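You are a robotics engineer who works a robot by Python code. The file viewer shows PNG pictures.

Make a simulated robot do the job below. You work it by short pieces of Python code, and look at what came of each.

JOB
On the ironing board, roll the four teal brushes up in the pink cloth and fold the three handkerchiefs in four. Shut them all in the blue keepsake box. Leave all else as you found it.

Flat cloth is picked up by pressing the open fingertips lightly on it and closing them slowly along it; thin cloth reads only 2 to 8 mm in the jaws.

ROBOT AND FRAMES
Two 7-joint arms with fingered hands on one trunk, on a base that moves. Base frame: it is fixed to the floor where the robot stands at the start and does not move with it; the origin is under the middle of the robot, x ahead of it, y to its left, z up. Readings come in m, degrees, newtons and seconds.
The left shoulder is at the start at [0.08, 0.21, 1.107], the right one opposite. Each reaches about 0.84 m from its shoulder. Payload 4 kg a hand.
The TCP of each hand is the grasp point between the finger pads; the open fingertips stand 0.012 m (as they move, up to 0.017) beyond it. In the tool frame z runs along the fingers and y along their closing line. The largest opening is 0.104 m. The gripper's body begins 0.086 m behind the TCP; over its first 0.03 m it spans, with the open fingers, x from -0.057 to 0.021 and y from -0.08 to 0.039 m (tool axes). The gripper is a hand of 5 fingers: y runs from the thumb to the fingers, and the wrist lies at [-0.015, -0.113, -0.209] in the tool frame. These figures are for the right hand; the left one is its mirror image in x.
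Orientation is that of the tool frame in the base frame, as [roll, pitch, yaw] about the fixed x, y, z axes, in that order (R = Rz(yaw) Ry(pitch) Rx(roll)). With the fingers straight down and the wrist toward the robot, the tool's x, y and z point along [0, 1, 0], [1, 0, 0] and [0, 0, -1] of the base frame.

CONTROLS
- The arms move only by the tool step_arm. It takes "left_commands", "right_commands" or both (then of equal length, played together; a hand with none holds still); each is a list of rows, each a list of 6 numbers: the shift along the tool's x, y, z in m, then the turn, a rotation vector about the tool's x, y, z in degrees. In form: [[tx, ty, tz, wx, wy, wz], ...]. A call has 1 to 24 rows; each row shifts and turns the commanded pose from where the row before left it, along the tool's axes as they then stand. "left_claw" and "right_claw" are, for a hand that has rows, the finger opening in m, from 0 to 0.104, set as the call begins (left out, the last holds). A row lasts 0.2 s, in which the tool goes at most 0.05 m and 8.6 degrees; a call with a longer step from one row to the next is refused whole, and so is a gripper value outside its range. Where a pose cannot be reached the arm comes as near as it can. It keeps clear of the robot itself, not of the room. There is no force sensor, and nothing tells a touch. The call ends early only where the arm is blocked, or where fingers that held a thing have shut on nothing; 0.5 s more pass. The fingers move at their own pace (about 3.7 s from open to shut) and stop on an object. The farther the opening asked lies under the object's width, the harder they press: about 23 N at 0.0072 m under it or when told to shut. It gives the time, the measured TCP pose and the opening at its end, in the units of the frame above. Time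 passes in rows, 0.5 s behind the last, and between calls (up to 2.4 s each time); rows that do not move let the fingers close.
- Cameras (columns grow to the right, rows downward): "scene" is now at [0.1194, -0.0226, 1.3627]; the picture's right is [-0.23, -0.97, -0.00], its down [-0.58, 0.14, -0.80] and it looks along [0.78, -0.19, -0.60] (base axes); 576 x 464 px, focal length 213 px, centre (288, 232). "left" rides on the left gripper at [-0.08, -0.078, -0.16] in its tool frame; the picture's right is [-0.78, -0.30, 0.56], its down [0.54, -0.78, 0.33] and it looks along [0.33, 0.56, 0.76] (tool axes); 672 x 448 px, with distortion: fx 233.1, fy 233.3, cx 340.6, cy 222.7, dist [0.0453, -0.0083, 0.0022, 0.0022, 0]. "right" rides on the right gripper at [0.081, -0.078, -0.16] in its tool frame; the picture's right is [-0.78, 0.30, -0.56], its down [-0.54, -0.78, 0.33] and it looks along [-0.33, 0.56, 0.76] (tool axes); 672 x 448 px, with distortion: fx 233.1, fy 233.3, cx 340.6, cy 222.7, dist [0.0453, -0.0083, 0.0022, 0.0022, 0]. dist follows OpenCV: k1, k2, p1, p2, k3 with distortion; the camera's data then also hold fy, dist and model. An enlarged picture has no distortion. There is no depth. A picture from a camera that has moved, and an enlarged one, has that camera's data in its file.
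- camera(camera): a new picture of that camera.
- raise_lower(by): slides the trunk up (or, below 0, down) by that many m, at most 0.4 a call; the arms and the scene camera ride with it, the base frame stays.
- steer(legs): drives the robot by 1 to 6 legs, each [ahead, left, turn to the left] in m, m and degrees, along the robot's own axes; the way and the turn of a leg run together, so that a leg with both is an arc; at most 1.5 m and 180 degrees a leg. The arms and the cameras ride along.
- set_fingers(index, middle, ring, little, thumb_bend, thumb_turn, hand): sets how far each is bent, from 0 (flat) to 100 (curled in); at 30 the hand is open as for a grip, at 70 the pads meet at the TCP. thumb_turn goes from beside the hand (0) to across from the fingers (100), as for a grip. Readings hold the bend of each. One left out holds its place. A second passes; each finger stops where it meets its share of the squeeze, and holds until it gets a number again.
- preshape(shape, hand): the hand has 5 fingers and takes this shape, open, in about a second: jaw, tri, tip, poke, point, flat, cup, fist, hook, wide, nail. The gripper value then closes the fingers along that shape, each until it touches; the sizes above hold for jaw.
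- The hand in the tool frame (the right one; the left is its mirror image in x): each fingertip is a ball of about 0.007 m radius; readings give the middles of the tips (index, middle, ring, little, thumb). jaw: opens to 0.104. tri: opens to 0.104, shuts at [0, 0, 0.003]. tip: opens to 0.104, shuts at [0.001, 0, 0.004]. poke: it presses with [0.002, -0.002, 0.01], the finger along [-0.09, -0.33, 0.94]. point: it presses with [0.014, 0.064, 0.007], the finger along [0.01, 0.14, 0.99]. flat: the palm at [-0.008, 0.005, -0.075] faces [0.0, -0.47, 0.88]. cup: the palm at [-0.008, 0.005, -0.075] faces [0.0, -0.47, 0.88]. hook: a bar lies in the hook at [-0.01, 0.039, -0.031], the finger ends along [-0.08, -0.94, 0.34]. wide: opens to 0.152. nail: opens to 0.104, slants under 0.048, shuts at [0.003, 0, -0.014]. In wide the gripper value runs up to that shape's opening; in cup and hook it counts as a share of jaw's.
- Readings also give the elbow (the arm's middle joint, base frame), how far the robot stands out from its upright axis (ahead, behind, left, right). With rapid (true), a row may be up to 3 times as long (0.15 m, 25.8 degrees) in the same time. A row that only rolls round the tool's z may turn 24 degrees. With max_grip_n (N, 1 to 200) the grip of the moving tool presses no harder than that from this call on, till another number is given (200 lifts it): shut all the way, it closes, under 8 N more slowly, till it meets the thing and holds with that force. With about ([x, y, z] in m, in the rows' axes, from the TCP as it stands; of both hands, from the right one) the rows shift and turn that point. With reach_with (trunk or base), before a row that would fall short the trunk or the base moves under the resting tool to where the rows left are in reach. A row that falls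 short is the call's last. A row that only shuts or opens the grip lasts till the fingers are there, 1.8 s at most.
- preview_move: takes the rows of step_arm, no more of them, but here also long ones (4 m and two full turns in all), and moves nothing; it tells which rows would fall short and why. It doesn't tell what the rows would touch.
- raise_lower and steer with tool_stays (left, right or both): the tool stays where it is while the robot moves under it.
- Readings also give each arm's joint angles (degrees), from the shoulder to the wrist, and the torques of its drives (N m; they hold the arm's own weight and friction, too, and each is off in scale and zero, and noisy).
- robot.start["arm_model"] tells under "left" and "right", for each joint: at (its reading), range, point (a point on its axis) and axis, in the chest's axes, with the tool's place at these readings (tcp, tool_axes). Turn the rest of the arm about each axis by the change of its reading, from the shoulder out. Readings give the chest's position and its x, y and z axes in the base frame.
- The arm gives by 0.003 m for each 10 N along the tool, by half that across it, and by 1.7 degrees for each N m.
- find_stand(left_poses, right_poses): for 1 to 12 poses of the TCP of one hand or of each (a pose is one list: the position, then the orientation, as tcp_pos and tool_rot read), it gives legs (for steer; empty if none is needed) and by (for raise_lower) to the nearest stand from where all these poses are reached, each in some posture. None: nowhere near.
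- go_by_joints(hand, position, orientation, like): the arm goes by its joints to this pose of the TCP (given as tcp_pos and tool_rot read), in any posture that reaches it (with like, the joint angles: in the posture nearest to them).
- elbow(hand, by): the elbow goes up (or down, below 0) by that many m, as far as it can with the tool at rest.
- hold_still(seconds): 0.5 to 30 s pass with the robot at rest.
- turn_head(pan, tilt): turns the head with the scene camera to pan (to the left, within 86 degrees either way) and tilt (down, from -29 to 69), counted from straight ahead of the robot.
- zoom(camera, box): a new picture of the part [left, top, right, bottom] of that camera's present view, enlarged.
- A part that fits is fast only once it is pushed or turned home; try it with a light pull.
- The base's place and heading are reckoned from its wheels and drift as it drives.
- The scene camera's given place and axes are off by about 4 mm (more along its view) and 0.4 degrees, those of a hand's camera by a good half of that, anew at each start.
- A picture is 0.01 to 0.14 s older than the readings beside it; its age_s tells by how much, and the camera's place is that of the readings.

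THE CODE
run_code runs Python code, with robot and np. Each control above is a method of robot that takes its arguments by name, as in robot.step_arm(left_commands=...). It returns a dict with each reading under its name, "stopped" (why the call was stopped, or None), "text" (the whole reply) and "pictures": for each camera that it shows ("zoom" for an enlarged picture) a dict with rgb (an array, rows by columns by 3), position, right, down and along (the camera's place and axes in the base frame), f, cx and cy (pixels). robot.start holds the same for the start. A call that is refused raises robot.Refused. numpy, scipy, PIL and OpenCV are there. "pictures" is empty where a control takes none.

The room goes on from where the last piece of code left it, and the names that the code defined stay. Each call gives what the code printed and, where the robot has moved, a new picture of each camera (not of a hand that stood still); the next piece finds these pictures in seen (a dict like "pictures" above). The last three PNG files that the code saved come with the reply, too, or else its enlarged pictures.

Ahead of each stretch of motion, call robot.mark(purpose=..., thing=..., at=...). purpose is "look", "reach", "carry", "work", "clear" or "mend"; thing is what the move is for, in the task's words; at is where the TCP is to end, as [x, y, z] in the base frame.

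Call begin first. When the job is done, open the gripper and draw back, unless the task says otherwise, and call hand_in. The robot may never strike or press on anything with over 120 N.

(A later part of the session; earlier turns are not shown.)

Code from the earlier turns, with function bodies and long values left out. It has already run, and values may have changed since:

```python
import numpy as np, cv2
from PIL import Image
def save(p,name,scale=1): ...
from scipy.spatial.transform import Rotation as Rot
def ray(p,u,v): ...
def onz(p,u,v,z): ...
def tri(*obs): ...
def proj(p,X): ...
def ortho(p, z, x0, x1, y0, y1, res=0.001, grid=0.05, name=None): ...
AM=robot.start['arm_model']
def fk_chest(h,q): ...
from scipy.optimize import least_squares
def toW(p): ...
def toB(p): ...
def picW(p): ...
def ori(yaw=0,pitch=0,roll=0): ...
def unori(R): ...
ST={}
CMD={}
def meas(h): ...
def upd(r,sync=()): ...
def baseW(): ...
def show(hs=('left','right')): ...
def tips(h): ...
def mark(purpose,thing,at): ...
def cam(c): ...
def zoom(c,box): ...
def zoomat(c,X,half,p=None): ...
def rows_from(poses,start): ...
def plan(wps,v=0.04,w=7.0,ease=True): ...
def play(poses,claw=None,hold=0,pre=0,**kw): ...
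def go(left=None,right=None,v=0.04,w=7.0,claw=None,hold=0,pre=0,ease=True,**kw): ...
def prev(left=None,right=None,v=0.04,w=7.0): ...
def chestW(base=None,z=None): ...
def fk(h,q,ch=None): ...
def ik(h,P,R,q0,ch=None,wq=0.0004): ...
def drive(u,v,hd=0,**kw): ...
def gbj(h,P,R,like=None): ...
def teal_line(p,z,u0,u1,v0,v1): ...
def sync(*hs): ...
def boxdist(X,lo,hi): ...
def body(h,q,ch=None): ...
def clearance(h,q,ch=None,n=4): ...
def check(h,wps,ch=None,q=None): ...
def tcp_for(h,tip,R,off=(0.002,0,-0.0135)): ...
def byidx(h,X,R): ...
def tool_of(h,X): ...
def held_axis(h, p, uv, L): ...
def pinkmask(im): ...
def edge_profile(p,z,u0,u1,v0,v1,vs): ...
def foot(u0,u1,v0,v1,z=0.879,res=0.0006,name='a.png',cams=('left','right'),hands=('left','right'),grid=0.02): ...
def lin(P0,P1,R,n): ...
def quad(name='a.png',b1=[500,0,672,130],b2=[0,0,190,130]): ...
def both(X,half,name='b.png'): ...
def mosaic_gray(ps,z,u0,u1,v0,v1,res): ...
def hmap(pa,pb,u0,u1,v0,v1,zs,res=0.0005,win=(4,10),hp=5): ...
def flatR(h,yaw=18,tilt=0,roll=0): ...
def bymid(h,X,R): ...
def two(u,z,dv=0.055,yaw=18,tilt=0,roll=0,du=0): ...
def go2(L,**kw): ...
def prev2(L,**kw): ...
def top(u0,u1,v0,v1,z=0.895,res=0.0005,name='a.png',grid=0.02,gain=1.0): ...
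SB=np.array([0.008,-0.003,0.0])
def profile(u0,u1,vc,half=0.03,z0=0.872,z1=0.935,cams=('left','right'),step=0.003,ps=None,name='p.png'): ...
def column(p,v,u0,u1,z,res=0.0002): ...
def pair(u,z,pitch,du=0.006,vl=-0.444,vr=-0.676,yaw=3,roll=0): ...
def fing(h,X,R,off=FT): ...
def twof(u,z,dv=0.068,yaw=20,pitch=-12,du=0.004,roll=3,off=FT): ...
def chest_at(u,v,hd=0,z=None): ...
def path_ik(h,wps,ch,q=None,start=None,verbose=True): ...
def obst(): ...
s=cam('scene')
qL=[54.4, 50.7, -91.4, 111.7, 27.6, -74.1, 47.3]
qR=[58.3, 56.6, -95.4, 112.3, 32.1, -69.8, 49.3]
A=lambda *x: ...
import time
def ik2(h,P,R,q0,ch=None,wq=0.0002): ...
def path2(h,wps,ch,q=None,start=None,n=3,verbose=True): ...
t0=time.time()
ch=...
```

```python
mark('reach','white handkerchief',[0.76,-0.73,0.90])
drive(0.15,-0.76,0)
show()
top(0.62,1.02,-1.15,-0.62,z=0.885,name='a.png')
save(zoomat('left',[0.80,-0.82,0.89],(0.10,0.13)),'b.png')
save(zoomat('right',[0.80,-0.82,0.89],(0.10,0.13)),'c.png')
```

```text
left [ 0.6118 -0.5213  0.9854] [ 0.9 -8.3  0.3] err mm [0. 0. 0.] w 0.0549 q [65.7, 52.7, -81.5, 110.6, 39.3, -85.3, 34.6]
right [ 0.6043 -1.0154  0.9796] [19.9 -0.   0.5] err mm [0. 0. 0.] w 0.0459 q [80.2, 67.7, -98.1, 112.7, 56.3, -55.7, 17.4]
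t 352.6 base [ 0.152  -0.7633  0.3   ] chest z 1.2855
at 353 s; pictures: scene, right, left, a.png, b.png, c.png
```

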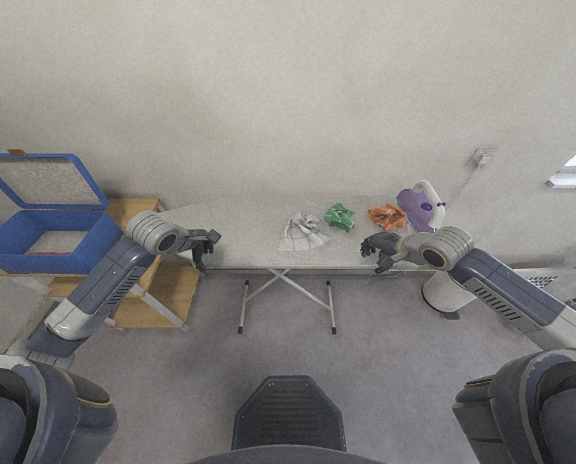

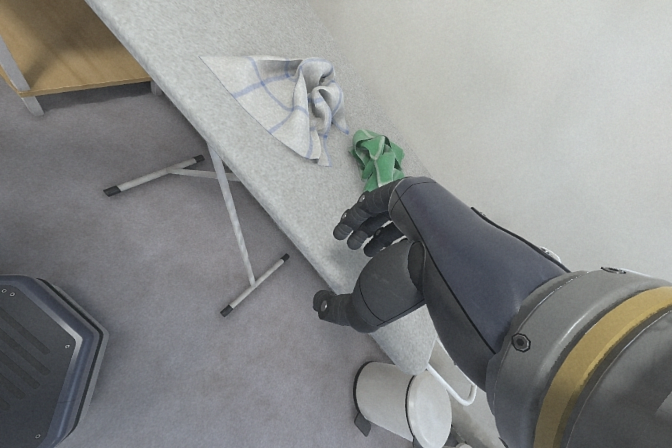

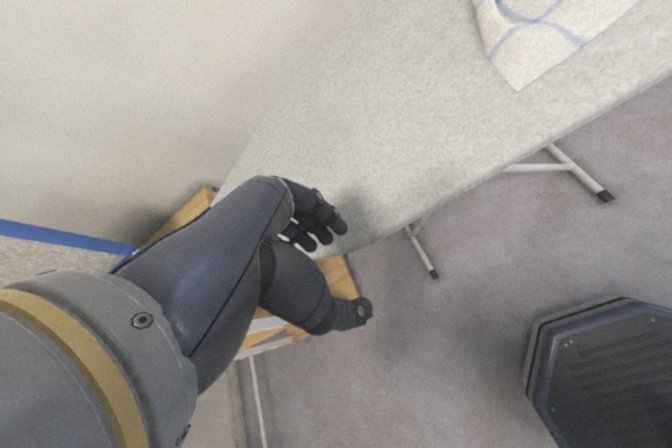

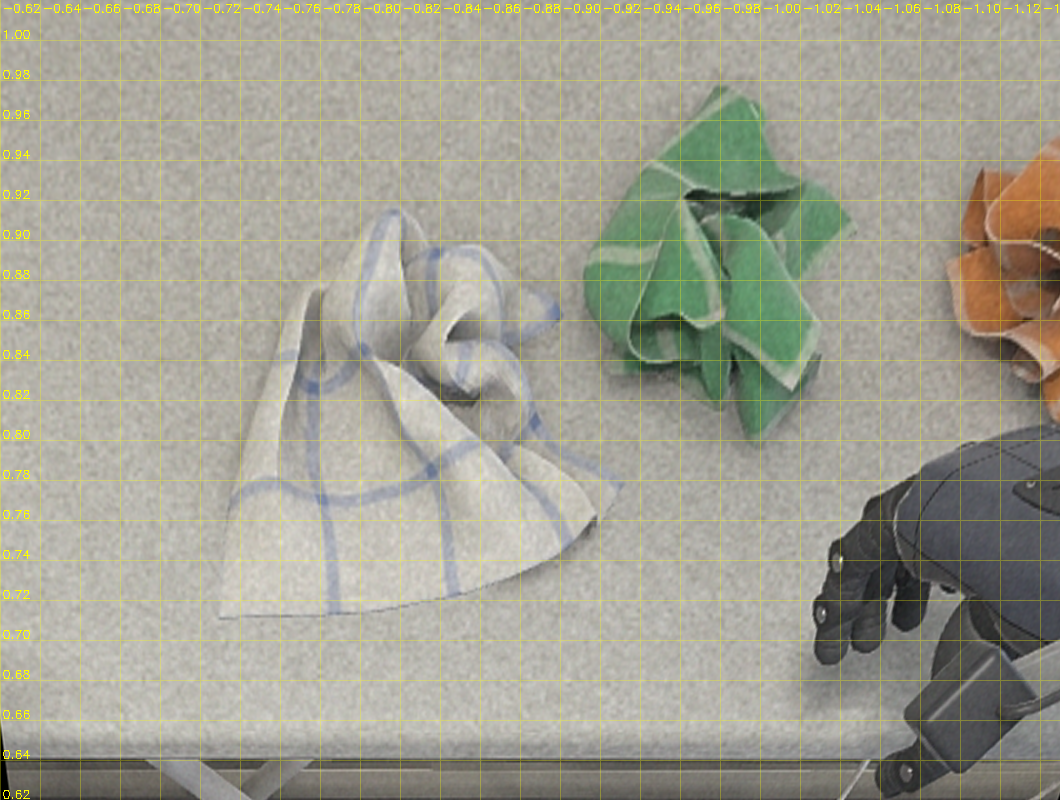

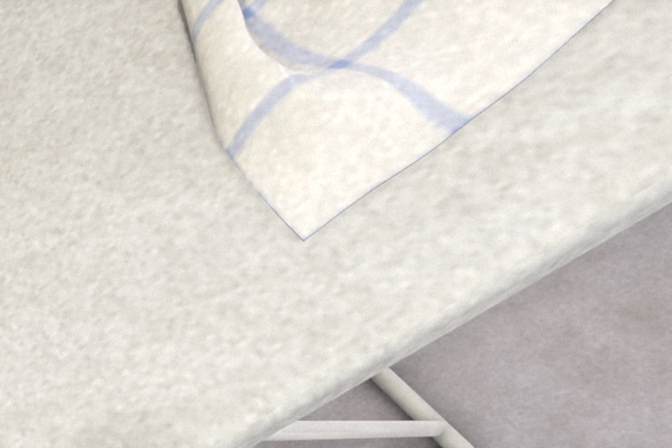

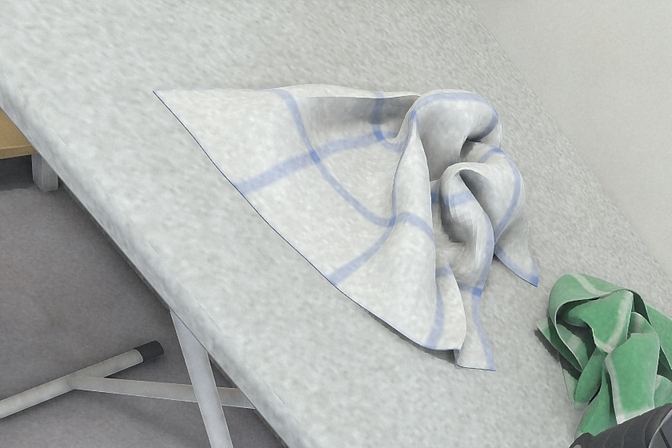

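```python
def biased(p):
    p=dict(p);p['position']=np.array(p['position'])+SB;return p
zl=zoomat('left',[0.80,-0.82,0.89],(0.10,0.13));zr=zoomat('right',[0.80,-0.82,0.89],(0.10,0.13))
_,zs=top(0.62,1.02,-1.15,-0.62,z=0.885,name=None)
def px(p,u,v,z): return proj(p,[u,v,z])[0]
print('A',tri((zl,304,240),(zr,153,91)),tri((zr,153,91),(zs,*px(zs,0.7115,-0.7095,0.885))))
print('s1',tri((zl,460,127),(zr,239,193)))
print('s2',tri((zr,330,283),(zs,*px(zs,0.7225,-0.827,0.885))))
print('s3',tri((zr,430,346),(zs,*px(zs,0.745,-0.882,0.885))))
print('B',tri((zr,495,370),(zs,*px(zs,0.777,-0.911,0.885))))
print('C',tri((zr,537,286),(zs,*px(zs,0.861,-0.880,0.885))))
for nm,p,pts in(('left',zl,[(260,447),(400,358),(560,262),(670,205)]),('right',zr,[(0,115),(100,228),(200,340),(290,440)])):
    for z in(0.878,0.866,0.855): print(nm,z,[onz(p,a,b,z).round(3)[:2].tolist() for a,b in pts])
for hd,ub,vb,yw,rl in[(45,0.27,-0.98,90,0),(45,0.22,-1.0,90,-20),(30,0.22,-0.93,75,-20),(60,0.28,-1.05,90,-15)]:
    ch=chest_at(ub,vb,hd,1.36);print('hd',hd,ub,vb,yw,rl)
    Rz=Rot.from_euler('z',hd,degrees=True).as_matrix();B=A(ub,vb,0)
    for h,u,q,sv,r_ in(('left',0.63,qL,0.14,rl),('right',0.85,qR,-0.14,0)):
        path2(h,[(A(u,-0.75,1.13),ori(yw,0,r_)),(A(u,-0.55,1.0),ori(yw,0,r_)),(A(u,-0.68,0.90),ori(yw,20,r_))],ch,q,start=(B+Rz@A(0.47,sv,1.03),ori(hd)))
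```

```text
A (array([ 0.7125, -0.73  ,  0.8826]), [0.0004, 0.0004]) (array([ 0.7317, -0.707 ,  0.8572]), [0.0008, 0.0008])
s1 (array([ 0.7152, -0.7892,  0.8808]), [0.0008, 0.0008])
s2 (array([ 0.7539, -0.8312,  0.8425]), [0.001, 0.001])
s3 (array([ 0.7833, -0.8919,  0.8403]), [0.0042, 0.0042])
B (array([ 0.8252, -0.9262,  0.8316]), [0.0052, 0.0052])
C (array([ 0.9073, -0.8921,  0.8429]), [0.0067, 0.0067])
left 0.878 [[0.648, -0.671], [0.651, -0.724], [0.651, -0.775], [0.649, -0.804]]
left 0.866 [[0.652, -0.674], [0.655, -0.73], [0.655, -0.783], [0.653, -0.813]]
left 0.855 [[0.656, -0.677], [0.658, -0.734], [0.659, -0.79], [0.656, -0.821]]
right 0.878 [[0.643, -0.729], [0.644, -0.787], [0.645, -0.849], [0.646, -0.907]]
right 0.866 [[0.65, -0.718], [0.65, -0.779], [0.651, -0.843], [0.653, -0.904]]
right 0.855 [[0.656, -0.708], [0.656, -0.771], [0.657, -0.838], [0.659, -0.902]]
hd 45 0.27 -0.98 90 0
   left [ 0.63 -0.75  1.13] e 0.0 margin 17 q [ -23.  107. -117.   77.   89.  -97.  139.] el [ 0.44 -0.65  1.46] [(0.278, 'hand', 'board')]
   left [ 0.63 -0.55  1.  ] e 0.0 margin 30 q [   1.   86. -117.   68.   62.  -81.  123.] el [ 0.37 -0.55  1.35] [(0.147, 'hand', 'board')]
   left [ 0.63 -0.68  0.9 ] e 0.0 margin 21 q [ -32.   65. -120.   46.   51.  -94.  142.] el [ 0.44 -0.7   1.24] [(0.033, 'hand', 'board')]
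   right [ 0.85 -0.75  1.13] e 0.0 margin 45 q [ 53.  72. -71.  78.  84. -70. -27.] el [ 0.75 -1.13  1.26] [(0.187, 'wrist', 'wall')]
   right [ 0.85 -0.55  1.  ] e 0.0001 margin 18 q [  8.  71. -67.  20.  88. -51. -46.] el [ 0.71 -0.92  1.25] [(0.147, 'hand', 'board')]
   right [ 0.85 -0.68  0.9 ] e 0.0 margin 44 q [ 40.  41. -60.  46.  96. -43. -79.] el [ 0.67 -1.07  1.13] [(0.031, 'hand', 'board')]
hd 45 0.22 -1.0 90 -20
   left [ 0.63 -0.75  1.13] e 0.0 margin 21 q [ -15.   98. -107.   83.   64.  -94.  151.] el [ 0.38 -0.63  1.41] [(0.276, 'hand', 'board')]
   left [ 0.63 -0.55  1.  ] e 0.0 margin 31 q [   6.   82. -116.   70.   46.  -68.  137.] el [ 0.3  -0.55  1.33] [(0.147, 'hand', 'board')]
   left [ 0.63 -0.68  0.9 ] e 0.0 margin 25 q [-21.  49. -92.  50.   1. -90. 142.] el [ 0.33 -0.68  1.17] [(0.037, 'hand', 'board')]
   right [ 0.85 -0.75  1.13] e 0.0 margin 44 q [ 46.  74. -67.  61.  86. -71. -36.] el [ 0.71 -1.11  1.27] [(0.187, 'wrist', 'wall')]
   right [ 0.85 -0.55  1.  ] e 0.0272 margin 1 q [  2.  75. -75.   3. 106. -49. -59.] el [ 0.65 -0.91  1.28] [(0.151, 'hand', 'board')]
   right [ 0.85 -0.68  0.9 ] e 0.0001 margin 20 q [ 28.  54. -64.  22. 120. -46. -94.] el [ 0.66 -1.04  1.17] [(0.031, 'hand', 'board')]
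hd 30 0.22 -0.93 75 -20
   left [ 0.63 -0.75  1.13] e 0.0001 margin 17 q [  -4.   98. -105.   99.   61.  -97.  155.] el [ 0.44 -0.56  1.41] [(0.277, 'hand', 'board')]
   left [ 0.63 -0.55  1.  ] e 0.0 margin 31 q [  29.   79. -116.   94.   32.  -72.  138.] el [ 0.32 -0.45  1.31] [(0.149, 'hand', 'board')]
   left [ 0.63 -0.68  0.9 ] e 0.0 margin 21 q [  3.  35. -93.  71. -20. -94. 134.] el [ 0.32 -0.6   1.11] [(0.045, 'hand', 'board')]
   right [ 0.85 -0.75  1.13] e 0.0 margin 49 q [ 34.  75. -69.  64.  80. -66. -22.] el [ 0.68 -1.11  1.27] [(0.197, 'hand', 'wall')]
   right [ 0.85 -0.55  1.  ] e 0.0174 margin 1 q [-12.  75. -71.   3.  96. -44. -43.] el [ 0.62 -0.9   1.28] [(0.149, 'hand', 'board')]
   right [ 0.85 -0.68  0.9 ] e 0.0 margin 31 q [ 20.  48. -60.  33. 105. -33. -77.] el [ 0.61 -1.05  1.15] [(0.031, 'hand', 'board')]
hd 60 0.28 -1.05 90 -15
   left [ 0.63 -0.75  1.13] e 0.0 margin 25 q [ -19.   99. -107.   83.   64.  -90.  139.] el [ 0.35 -0.67  1.41] [(0.277, 'hand', 'board')]
   left [ 0.63 -0.55  1.  ] e 0.0 margin 30 q [  -5.   83. -117.   60.   53.  -61.  122.] el [ 0.3  -0.62  1.34] [(0.147, 'hand', 'board')]
   left [ 0.63 -0.68  0.9 ] e 0.0 margin 30 q [ -27.   59. -110.   50.   18.  -83.  142.] el [ 0.35 -0.72  1.21] [(0.036, 'hand', 'board')]
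   right [ 0.85 -0.75  1.13] e 0.0 margin 40 q [ 67.  72. -72.  82.  82. -69. -21.] el [ 0.78 -1.14  1.26] [(0.187, 'wrist', 'wall')]
   right [ 0.85 -0.55  1.  ] e 0.0001 margin 23 q [ 23.  70. -69.  25.  85. -49. -39.] el [ 0.74 -0.93  1.25] [(0.147, 'hand', 'board')]
   right [ 0.85 -0.68  0.9 ] e 0.0 margin 49 q [ 56.  39. -64.  51.  93. -40. -74.] el [ 0.69 -1.09  1.12] [(0.031, 'hand', 'board')]
at 353 s; pictures: 612_zoom.png, 614_zoom.png, 616_zoom.png
```

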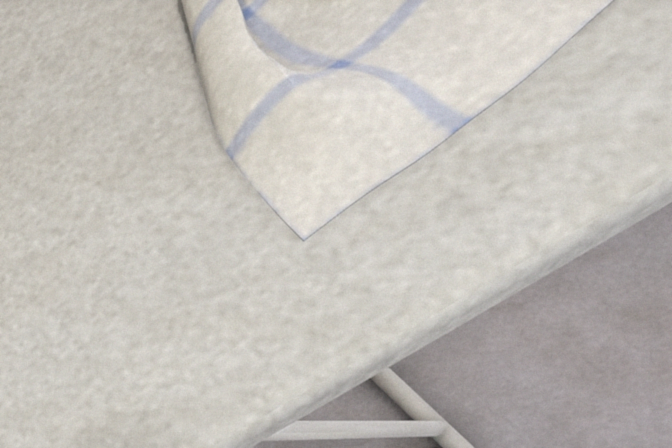

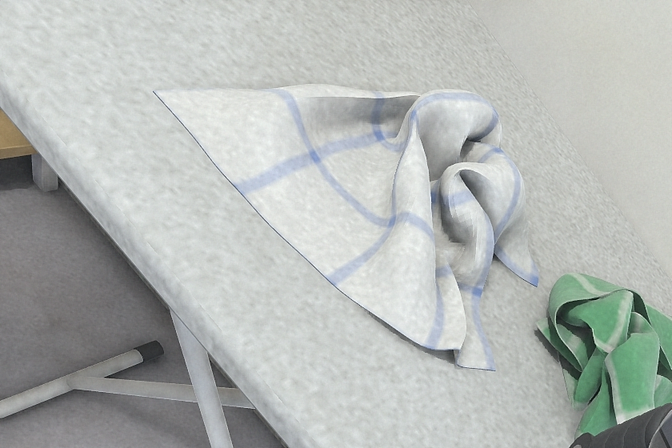

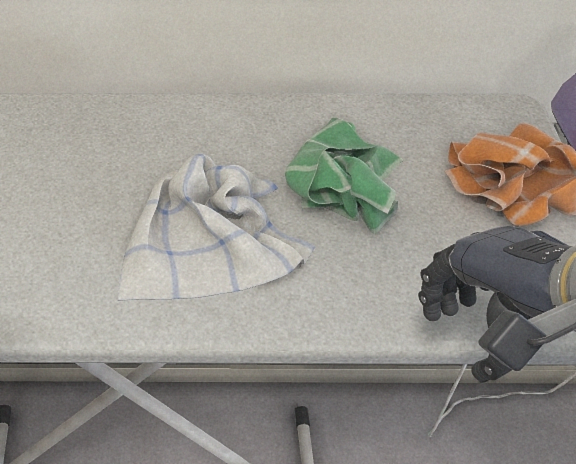

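```python
def bytip(h,tip,R,k=1):
    off=np.array(ST[h+'_fingertips'][k]);return (np.array(tip,float)-R@off,R)
mark('reach','white handkerchief',[0.696,-0.762,0.889])
upd(robot.preshape(shape='tri',hand='left'))
print(np.round(ST['left_fingertips'],4))
wp=[bytip('left',[0.73,-0.68,0.95],ori(0,0,0)),bytip('left',[0.755,-0.752,0.905],ori(0,4,0)),bytip('left',[0.755,-0.752,0.885],ori(0,4,0))]
prev(left=wp)
go(left=wp,v=[0.04,0.03,0.01]);show(['left']);print(tips('left').round(4))
mark('work','white handkerchief',[0.61,-0.762,0.87])
wp=[bytip('left',[0.665,-0.752,0.885],ori(0,22,0))]
go(left=wp,v=0.01);show(['left']);print(tips('left').round(4))
foot(0.58,0.84,-0.96,-0.68,name='a.png',hands=('left',))
```

```text
[[-0.0082  0.0569  0.0027]
 [ 0.0092  0.0579  0.0042]
 [ 0.0247 -0.0075 -0.051 ]
 [ 0.0369 -0.0091 -0.056 ]
 [ 0.0006 -0.0598  0.0018]]
9 rows; every row is in reach
left fingertips at the last pose, as now bent (base frame): [[0.676, -0.838, 0.887], [0.678, -0.821, 0.886], [0.611, -0.798, 0.936], [0.61, -0.786, 0.941], [0.561, -0.818, 0.879]]
left [ 0.6967 -0.7601  0.8864] [-0.1  4.3 -0.2] err mm [-0.2  1.1  1.2] w 0.1026 q [15.7, 46.9, -82.0, 80.3, 8.5, -70.7, 68.4]
t 356.3 base [ 0.1502 -0.7621  0.4   ] chest z 1.285
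[[ 0.7536 -0.7684  0.888 ]
 [ 0.7561 -0.7515  0.8877]
 [ 0.6856 -0.735   0.9407]
 [ 0.6836 -0.7235  0.9477]
 [ 0.6368 -0.7599  0.8796]]
left [ 0.6085 -0.759   0.8668] [-0.  22.2 -0.4] err mm [-0.4  1.7  1.1] w 0.1023 q [32.1, 31.8, -109.0, 94.2, -29.8, -74.5, 88.6]
t 359.0 base [ 0.1502 -0.7621  0.4   ] chest z 1.285
[[ 0.6643 -0.7678  0.886 ]
 [ 0.6656 -0.7498  0.8856]
 [ 0.5813 -0.7337  0.915 ]
 [ 0.5772 -0.7222  0.9209]
 [ 0.5536 -0.7588  0.8419]]
at 359 s; pictures: scene, left, a.png
```

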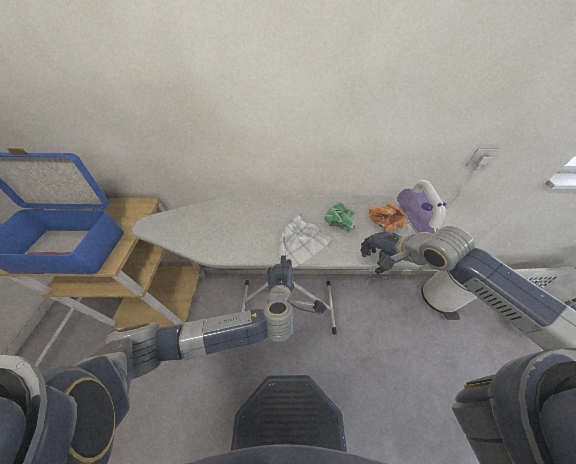

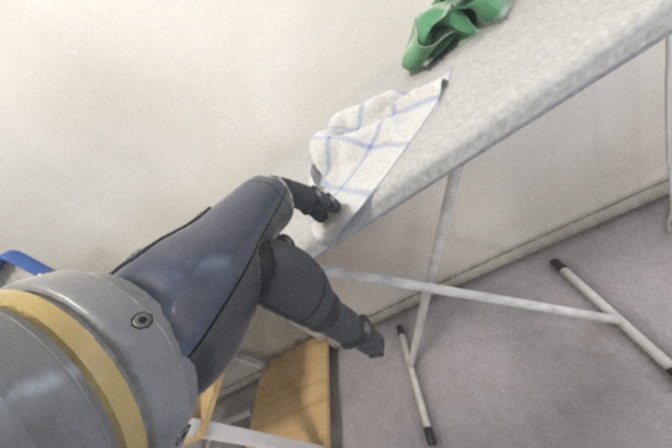

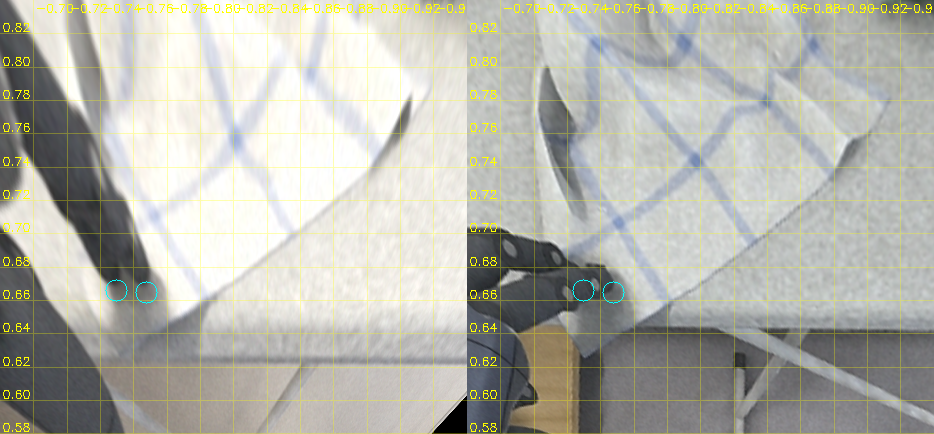

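```python
def pairview(X,half=(0.05,0.05),cams=('left','right'),name='b.png',scale=1):
    zs=[zoomat(c,X,half) for c in cams]
    zs=[biased(z) if c=='scene' else z for c,z in zip(cams,zs)]
    H=max(z['rgb'].shape[0] for z in zs)
    ims=[np.pad(np.asarray(z['rgb']).astype(np.uint8),((0,H-z['rgb'].shape[0]),(0,0),(0,0))) for z in zs]
    Image.fromarray(np.hstack(ims)).save(name);print('widths',[i.shape[1] for i in ims]);return zs
zl,zr=pairview([0.65,-0.755,0.88],(0.05,0.05))
```

```text
widths [672, 672]
at 359 s; pictures: b.png
```

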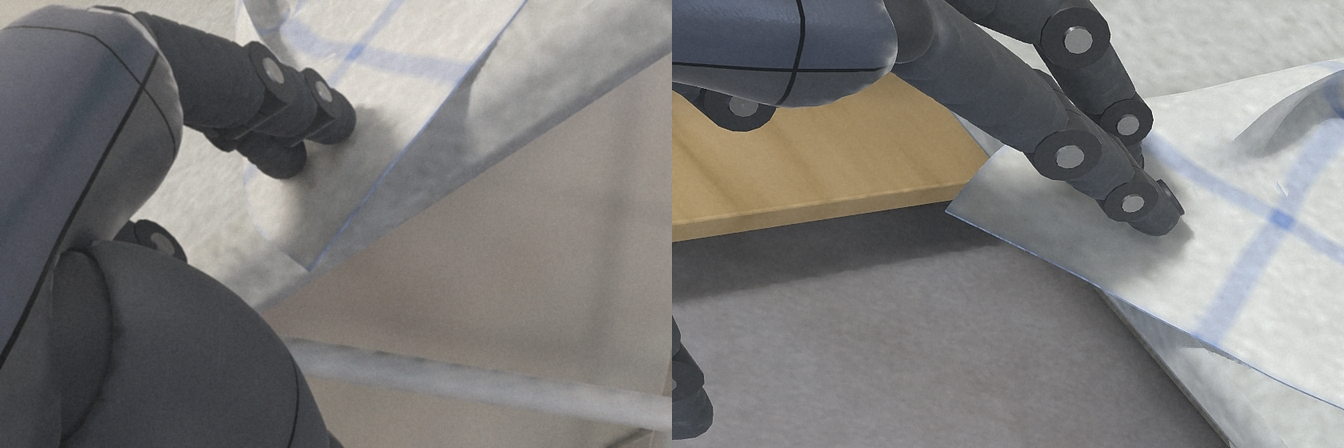

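```python
Ac,e=tri((zl,310,271),(zr,273,211));print(Ac,e)
print('s1',tri((zl,466,73),(zr,1207-672,344)))
print(onz(zl,247,232,0.882),onz(zr,1003-672,146,0.882))
print(ST['left_bend'],ST['left_shape'])
Rp=ori(-18,46,0)
Pp=A(Ac[0]+0.016,Ac[1]-0.004,0.882)
prev(left=[(Pp+A(-0.004,0,0.003),Rp)])
path2('left',[(Pp,Rp)],None,start=CMD['left'])
```

```text
[ 0.6249 -0.7522  0.8802] [0.0008, 0.0008]
s1 (array([ 0.6564, -0.8041,  0.8816]), [0.0004, 0.0004])
[ 0.6522 -0.7337  0.882 ] [ 0.6486 -0.7376  0.882 ]
[30.0, 29.0, 95.0, 96.0, 30.0, 97.0] tri
6 rows; every row is in reach
left fingertips at the last pose, as now bent (base frame): [[0.596, -0.838, 0.926], [0.604, -0.822, 0.926], [0.529, -0.772, 0.918], [0.528, -0.76, 0.923], [0.523, -0.797, 0.841]]
   left [ 0.641 -0.756  0.882] e 0.0 margin 22 q [  58.   29. -125.   86.  -75.  -44.  110.] el [ 0.3  -0.41  1.03] [(0.042, 'hand', 'board')]
at 359 s; pictures: scene
```

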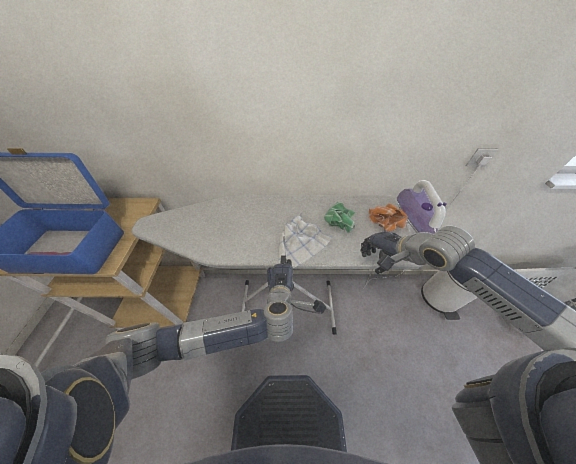

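```python
Pp=A(0.643,-0.755,0.886)
mark('reach','white handkerchief',Pp)
go(left=[(A(0.615,-0.759,0.878),ori(-5,29,0)),(Pp,Rp)],v=0.02,w=6,claw={'left':0.0},hold=11,max_grip_n=15)
show(['left']);print(tips('left').round(4))
zl,zr=pairview([0.65,-0.755,0.885],(0.05,0.05))
```

```text
left [ 0.6421 -0.753   0.8856] [-17.9  45.9  -0.1] err mm [-0.9  2.  -0.4] w 0.0304 q [42.2, 42.6, -129.4, 87.9, -62.3, -59.5, 117.7]
t 363.1 base [ 0.1502 -0.7621  0.4   ] chest z 1.2849
[[ 0.6411 -0.7613  0.8825]
 [ 0.6863 -0.7573  0.9241]
 [ 0.6076 -0.7156  0.9189]
 [ 0.6053 -0.7027  0.9227]
 [ 0.6343 -0.7501  0.8721]]
widths [672, 672]
at 363 s; pictures: scene, left, b.png
```

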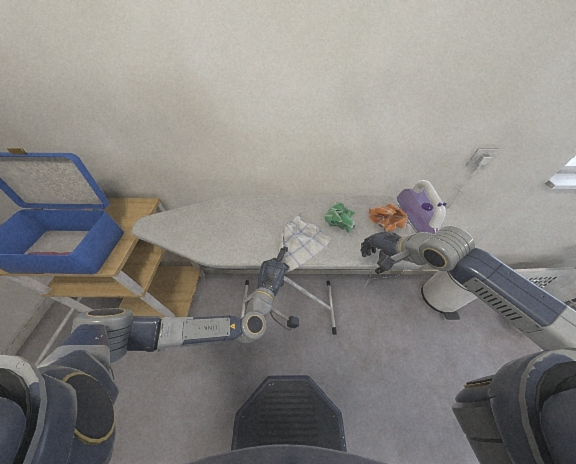

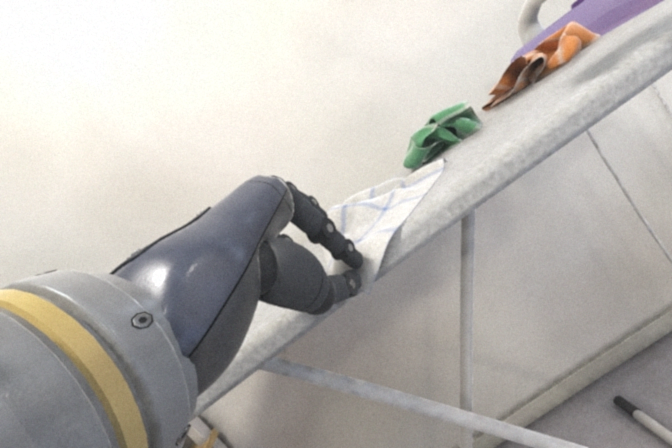

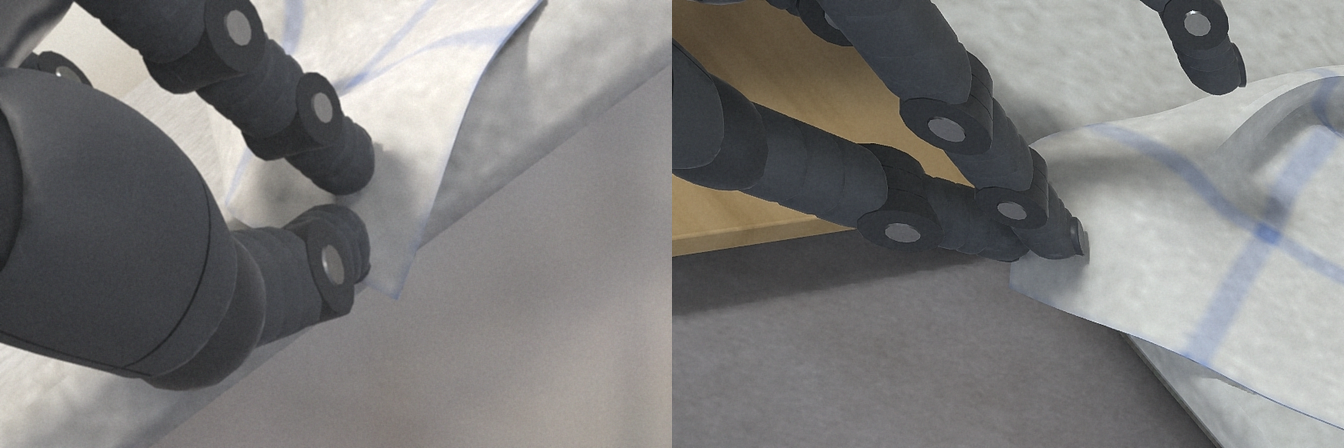

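```python
print(ST['left_bend'],np.round(ST['left_fingertips'],4))
mark('mend','white handkerchief',A(0.638,-0.755,0.884))
play({'left':lin(CMD['left'][0],A(0.636,-0.755,0.886),Rp,4)},claw={'left':0.06})
show(['left']);print(ST['left_bend'],np.round(ST['left_fingertips'],4));print(tips('left').round(4))
zl,zr=pairview([0.65,-0.755,0.885],(0.05,0.05))
```

```text
[71.0, 31.0, 95.0, 96.0, 65.0, 100.0] [[-0.0082 -0.0012  0.0033]
 [ 0.0095  0.0578  0.0043]
 [ 0.0249 -0.007  -0.0551]
 [ 0.0364 -0.0085 -0.0622]
 [ 0.0004 -0.0155  0.0034]]
left [ 0.6358 -0.753   0.8862] [-18.   45.9  -0.1] err mm [-0.2  2.   0.2] w 0.0589 q [42.9, 42.5, -130.5, 88.8, -62.6, -60.3, 117.3]
t 364.4 base [ 0.1502 -0.7621  0.4   ] chest z 1.2849
[47.0, 47.0, 95.0, 96.0, 48.0, 100.0] [[-0.0094  0.0367  0.0041]
 [ 0.0088  0.0366  0.0043]
 [ 0.0249 -0.007  -0.0551]
 [ 0.0364 -0.0085 -0.0622]
 [ 0.0001 -0.0383  0.0028]]
[[ 0.66   -0.7708  0.9097]
 [ 0.6657 -0.7535  0.9095]
 [ 0.6013 -0.7155  0.9195]
 [ 0.5991 -0.7027  0.9233]
 [ 0.6124 -0.7453  0.8567]]
widths [672, 672]
at 364 s; pictures: scene, left, b.png
```

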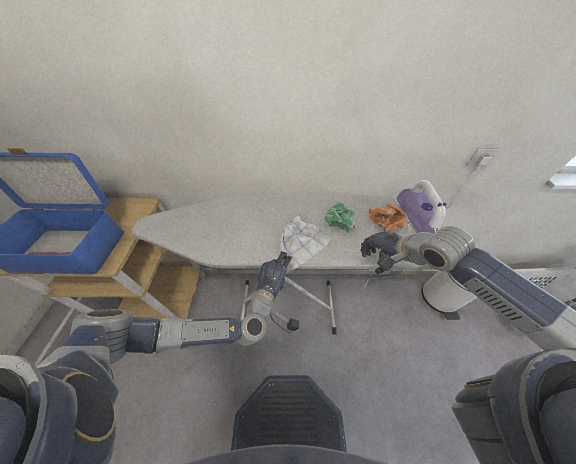

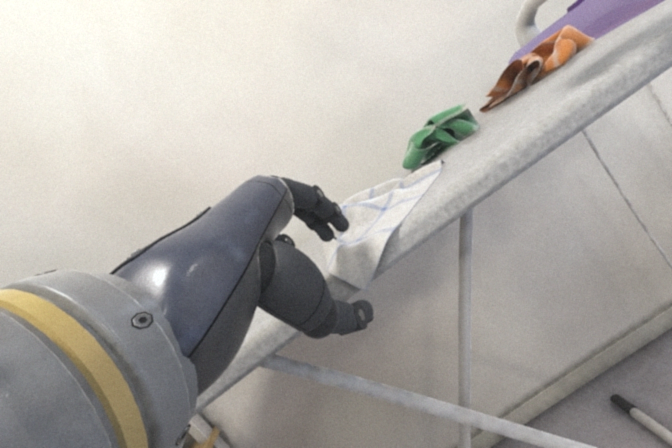

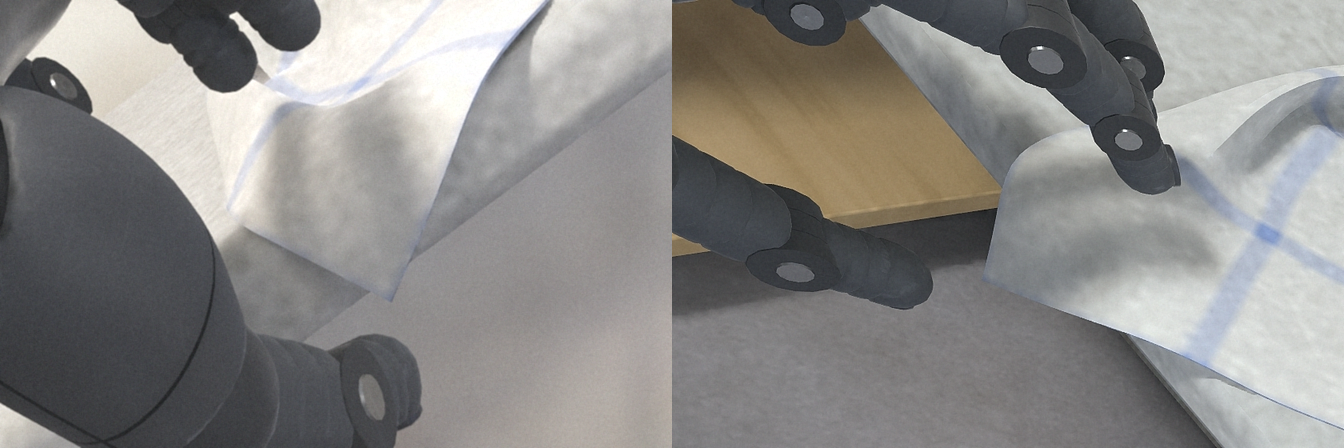

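```python
Ac,e=tri((zl,394,300),(zr,314,277));print(Ac,e)
print('s1',tri((zl,515,38),(zr,1199-672,360)))
P,R=meas('left');print('tool',R.T@(Ac-P))
```

```text
[ 0.6323 -0.7537  0.8607] [0.0015, 0.0015]
s1 (array([ 0.6537, -0.8054,  0.8816]), [0.0013, 0.0013])
tool [-0.0017 -0.0205  0.0155]
at 364 s; pictures: none, as the robot has not moved
```

```python
R2=ori(-12,56,0)
wp=[bytip('left',[0.617,-0.750,0.845],ori(-15,52,0),4),bytip('left',[0.637,-0.754,0.844],R2,4),bytip('left',[0.638,-0.754,0.858],R2,4),bytip('left',[0.637,-0.754,0.880],R2,4)]
path2('left',wp,None,start=CMD['left'],n=1)
go(left=wp,v=0.009,w=5);show(['left']);print(tips('left').round(4))
zl,zr=pairview([0.645,-0.755,0.885],(0.05,0.05))
```

```text
left [ 0.638 -0.756  0.877] e 0.0 margin 20 q [  54.   27. -127.   81.  -84.  -54.  120.] el [ 0.31 -0.42  1.02] [(0.041, 'hand', 'board')]
   left [ 0.656 -0.758  0.877] e 0.0 margin 29 q [  52.   21. -118.   74.  -94.  -53.  124.] el [ 0.29 -0.45  1.01] [(0.028, 'hand', 'board')]
   left [ 0.657 -0.758  0.891] e 0.0 margin 28 q [  54.   21. -119.   77.  -93.  -52.  121.] el [ 0.29 -0.45  1.01] [(0.027, 'hand', 'board')]
   left [ 0.656 -0.758  0.913] e 0.0 margin 27 q [  54.   24. -120.   82.  -87.  -53.  116.] el [ 0.29 -0.44  1.01] [(0.035, 'hand', 'board')]
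left [ 0.6548 -0.756   0.9129] [-12.3  55.8  -0.2] err mm [-0.9  2.1 -0.4] w 0.0589 q [39.0, 37.3, -125.1, 83.5, -71.5, -68.0, 119.6]
t 366.4 base [ 0.1502 -0.7621  0.4   ] chest z 1.2849
[[ 0.6763 -0.7703  0.941 ]
 [ 0.6803 -0.7526  0.9407]
 [ 0.6118 -0.721   0.938 ]
 [ 0.6077 -0.7083  0.9408]
 [ 0.636  -0.7518  0.8796]]
widths [672, 672]
at 366 s; pictures: scene, left, b.png
```

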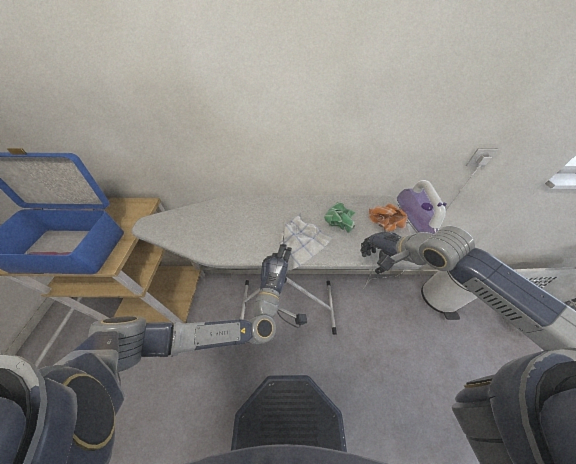

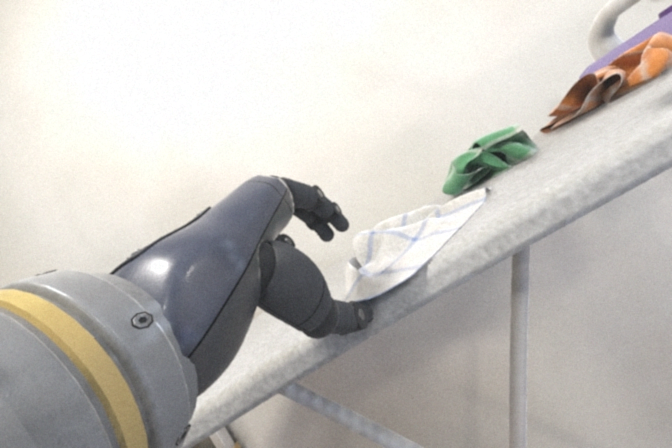

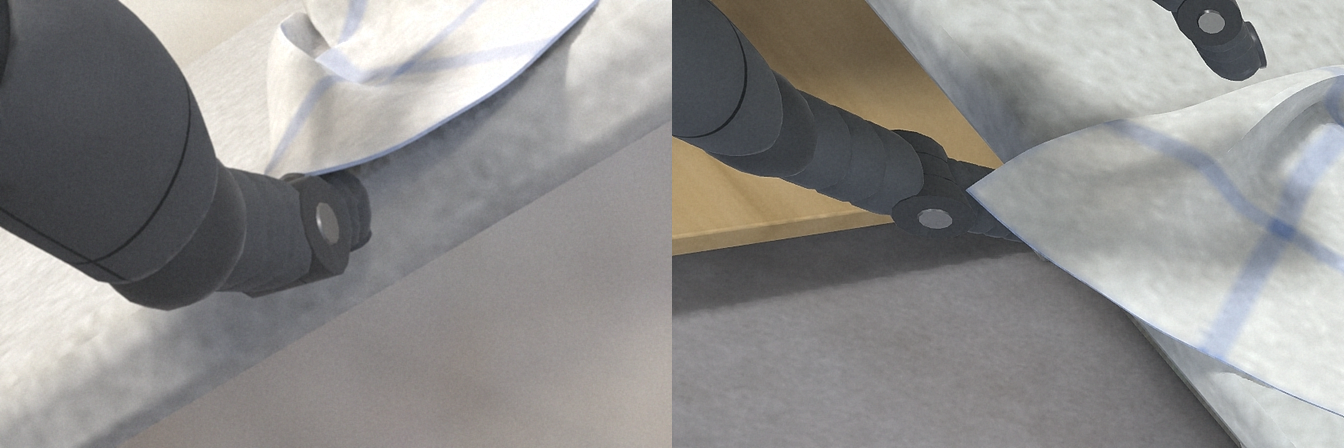

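```python
Pe=A(0.644,-0.7555,0.884)-R2@A(0,-0.0075,0.003)
play({'left':lin(CMD['left'][0],Pe,R2,10)},claw={'left':0.0},hold=3,max_grip_n=15)
show(['left']);print(tips('left').round(4),ST['left_bend'])
zl,zr=pairview([0.645,-0.755,0.885],(0.04,0.04))
```

```text
left [ 0.6453 -0.754   0.893 ] [-12.3  55.8  -0.2] err mm [-0.4  1.8  1.1] w 0.0 q [39.0, 35.7, -127.4, 80.2, -73.6, -69.6, 122.7]
t 369.5 base [ 0.1502 -0.7621  0.4   ] chest z 1.2849
[[ 0.6474 -0.7634  0.8921]
 [ 0.6509 -0.7435  0.8901]
 [ 0.6006 -0.7186  0.9191]
 [ 0.5958 -0.7058  0.9228]
 [ 0.6449 -0.7544  0.8856]] [70.0, 72.0, 96.0, 97.0, 70.0, 100.0]
widths [672, 672]
at 370 s; pictures: scene, left, b.png
```

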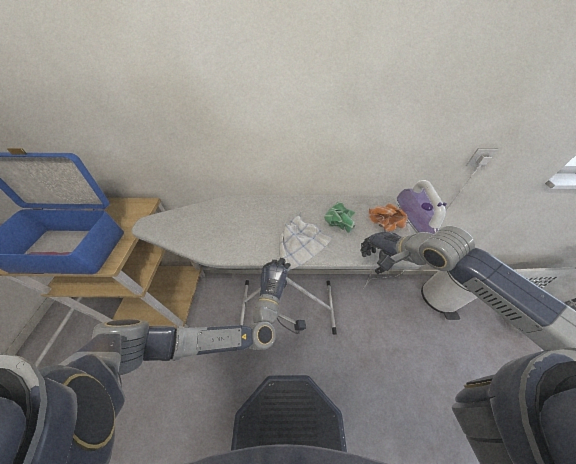

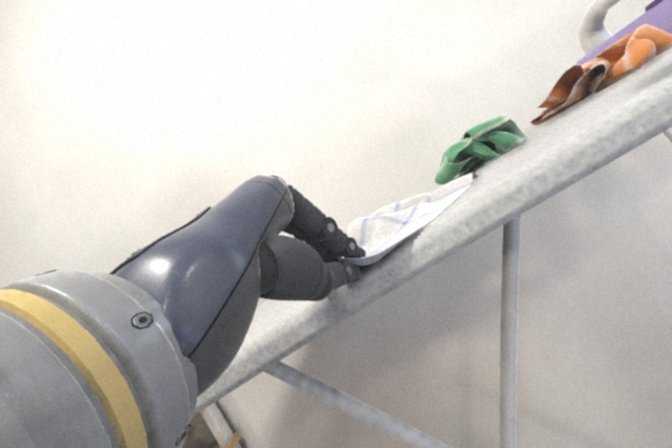

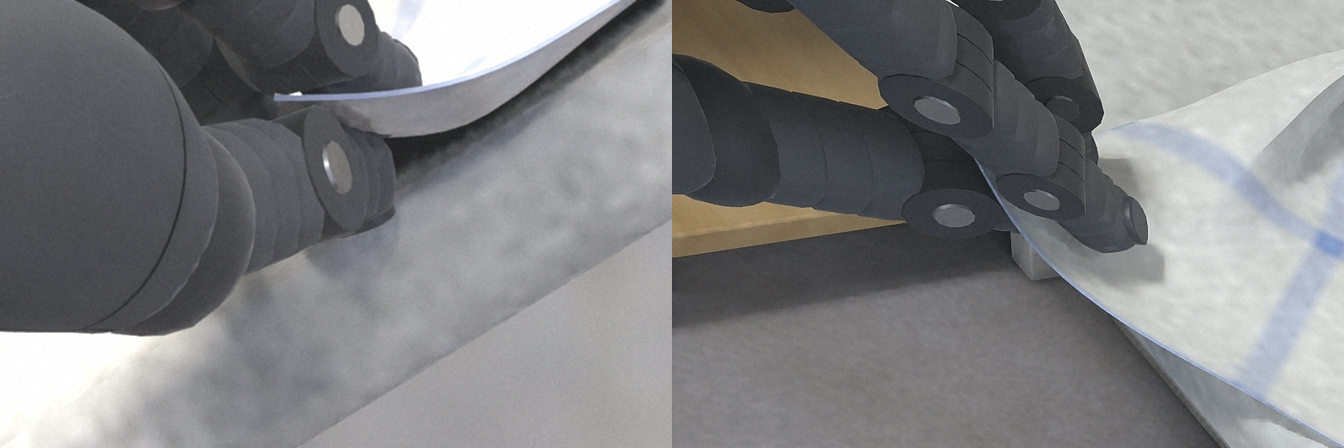

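```python
wp=[(A(0.665,-0.755,0.97),ori(-12,45,0)),(A(0.72,-0.74,1.10),ori(-15,28,-8)),(A(0.73,-0.72,1.235),ori(-20,15,-15))]
path2('left',wp,None,start=CMD['left'],n=2)
prev(left=wp,v=0.03)
mark('carry','white handkerchief',wp[-1][0])
go(left=wp,v=0.03);show()
save(zoomat('scene',[0.73,-0.72,1.08],(0.2,0.2)),'a.png',1.5)
```

```text
left [ 0.665 -0.755  0.97 ] e 0.0 margin 35 q [  48.   32. -112.  100.  -52.  -54.   88.] el [ 0.33 -0.42  1.04] [(0.084, 'hand', 'board')]
   left [ 0.72 -0.74  1.1 ] e 0.0 margin 41 q [ 36.  66. -84. 106.  18. -56.  62.] el [ 0.44 -0.37  1.16] [(0.223, 'hand', 'board')]
   left [ 0.73  -0.72   1.235] e 0.0 margin 38 q [ 33.  86. -62.  91.  68. -68.  38.] el [ 0.47 -0.37  1.25] [(0.338, 'hand', 'wall')]
14 rows; every row is in reach
left fingertips at the last pose, as now bent (base frame): [[0.651, -0.797, 1.236], [0.66, -0.78, 1.23], [0.655, -0.741, 1.283], [0.658, -0.729, 1.285], [0.649, -0.785, 1.231]]
left [ 0.7295 -0.7172  1.2364] [-19.8  15.2 -15.2] err mm [-0.5  2.8  1.4] w 0.0 q [38.7, 96.0, -72.1, 92.6, 76.8, -56.8, 42.1]
right [ 0.6045 -1.0135  0.9799] [19.9 -0.1  0.4] err mm [0.2 1.8 0.3] w 0.0459 q [80.4, 67.7, -98.2, 112.8, 56.3, -55.6, 17.3]
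t 372.9 base [ 0.1502 -0.7621  0.4   ] chest z 1.2857
at 373 s; pictures: scene, left, a.png
```

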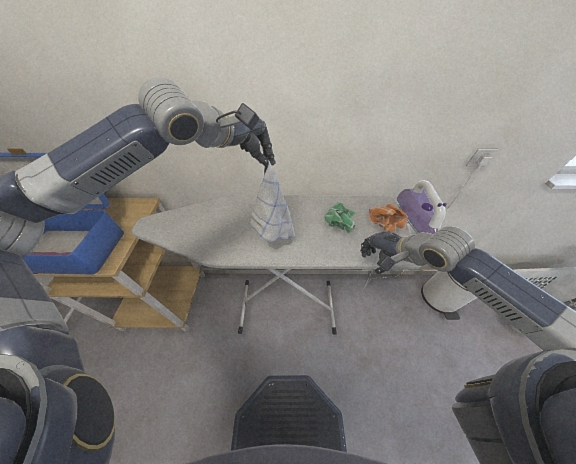

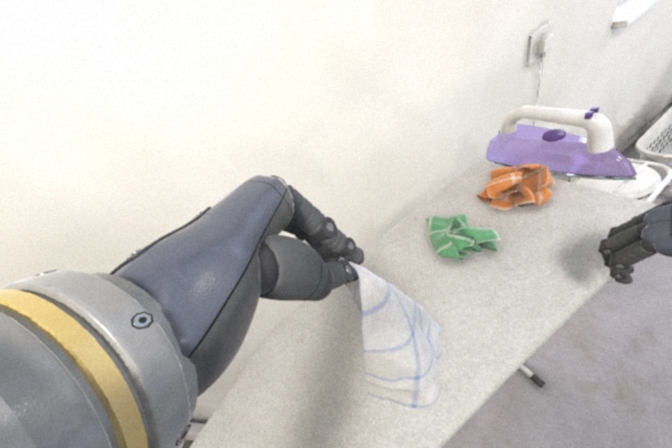

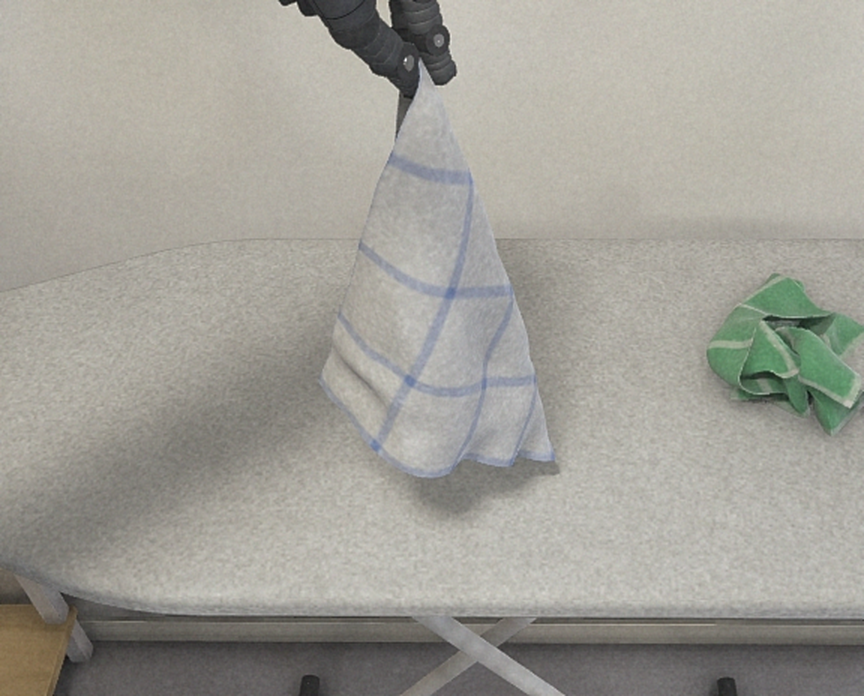

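```python
def zoom3(c,X,r):
    p=cam(c);X=np.array(X,float)
    pts=np.array([X+np.array([a,b,d])*r for a in(-1,1) for b in(-1,1) for d in(-1,1)])
    uv=proj(p,pts);H,W=p['rgb'].shape[:2]
    z=zoom(c,[max(0,uv[:,0].min()),max(0,uv[:,1].min()),min(W,uv[:,0].max()),min(H,uv[:,1].max())])
    return biased(z) if c=='scene' else z
def views(X,r,cams=('scene','left','right'),name='b.png'):
    zs=[zoom3(c,X,r) for c in cams]
    H=max(z['rgb'].shape[0] for z in zs)
    ims=[np.pad(np.asarray(z['rgb']).astype(np.uint8),((0,H-z['rgb'].shape[0]),(0,0),(0,0))) for z in zs]
    off=np.cumsum([0]+[i.shape[1] for i in ims])
    Image.fromarray(np.hstack(ims)).save(name);print('offsets',off[:-1])
    global VW;VW=(zs,off);return zs
def T(*pts):
    zs,off=VW;obs=[]
    for x,y in pts:
        k=int(np.searchsorted(off,x,side='right')-1);obs.append((zs[k],x-off[k],y))
    X,e=tri(*obs);return X,max(e)
views([0.73,-0.72,1.09],np.array([0.07,0.09,0.15]),('scene','left'),'a.png');V1=VW
save(zoom3('left',meas('left')[0],0.03),'b.png')
save(zoom3('scene',meas('left')[0],0.04),'c.png')
print(tips('left').round(3))
```

```text
offsets [  0 576]
[[ 0.728 -0.728  1.236]
 [ 0.733 -0.712  1.23 ]
 [ 0.726 -0.671  1.289]
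 [ 0.729 -0.659  1.291]
 [ 0.725 -0.718  1.231]]
at 376 s; pictures: a.png, b.png, c.png
```

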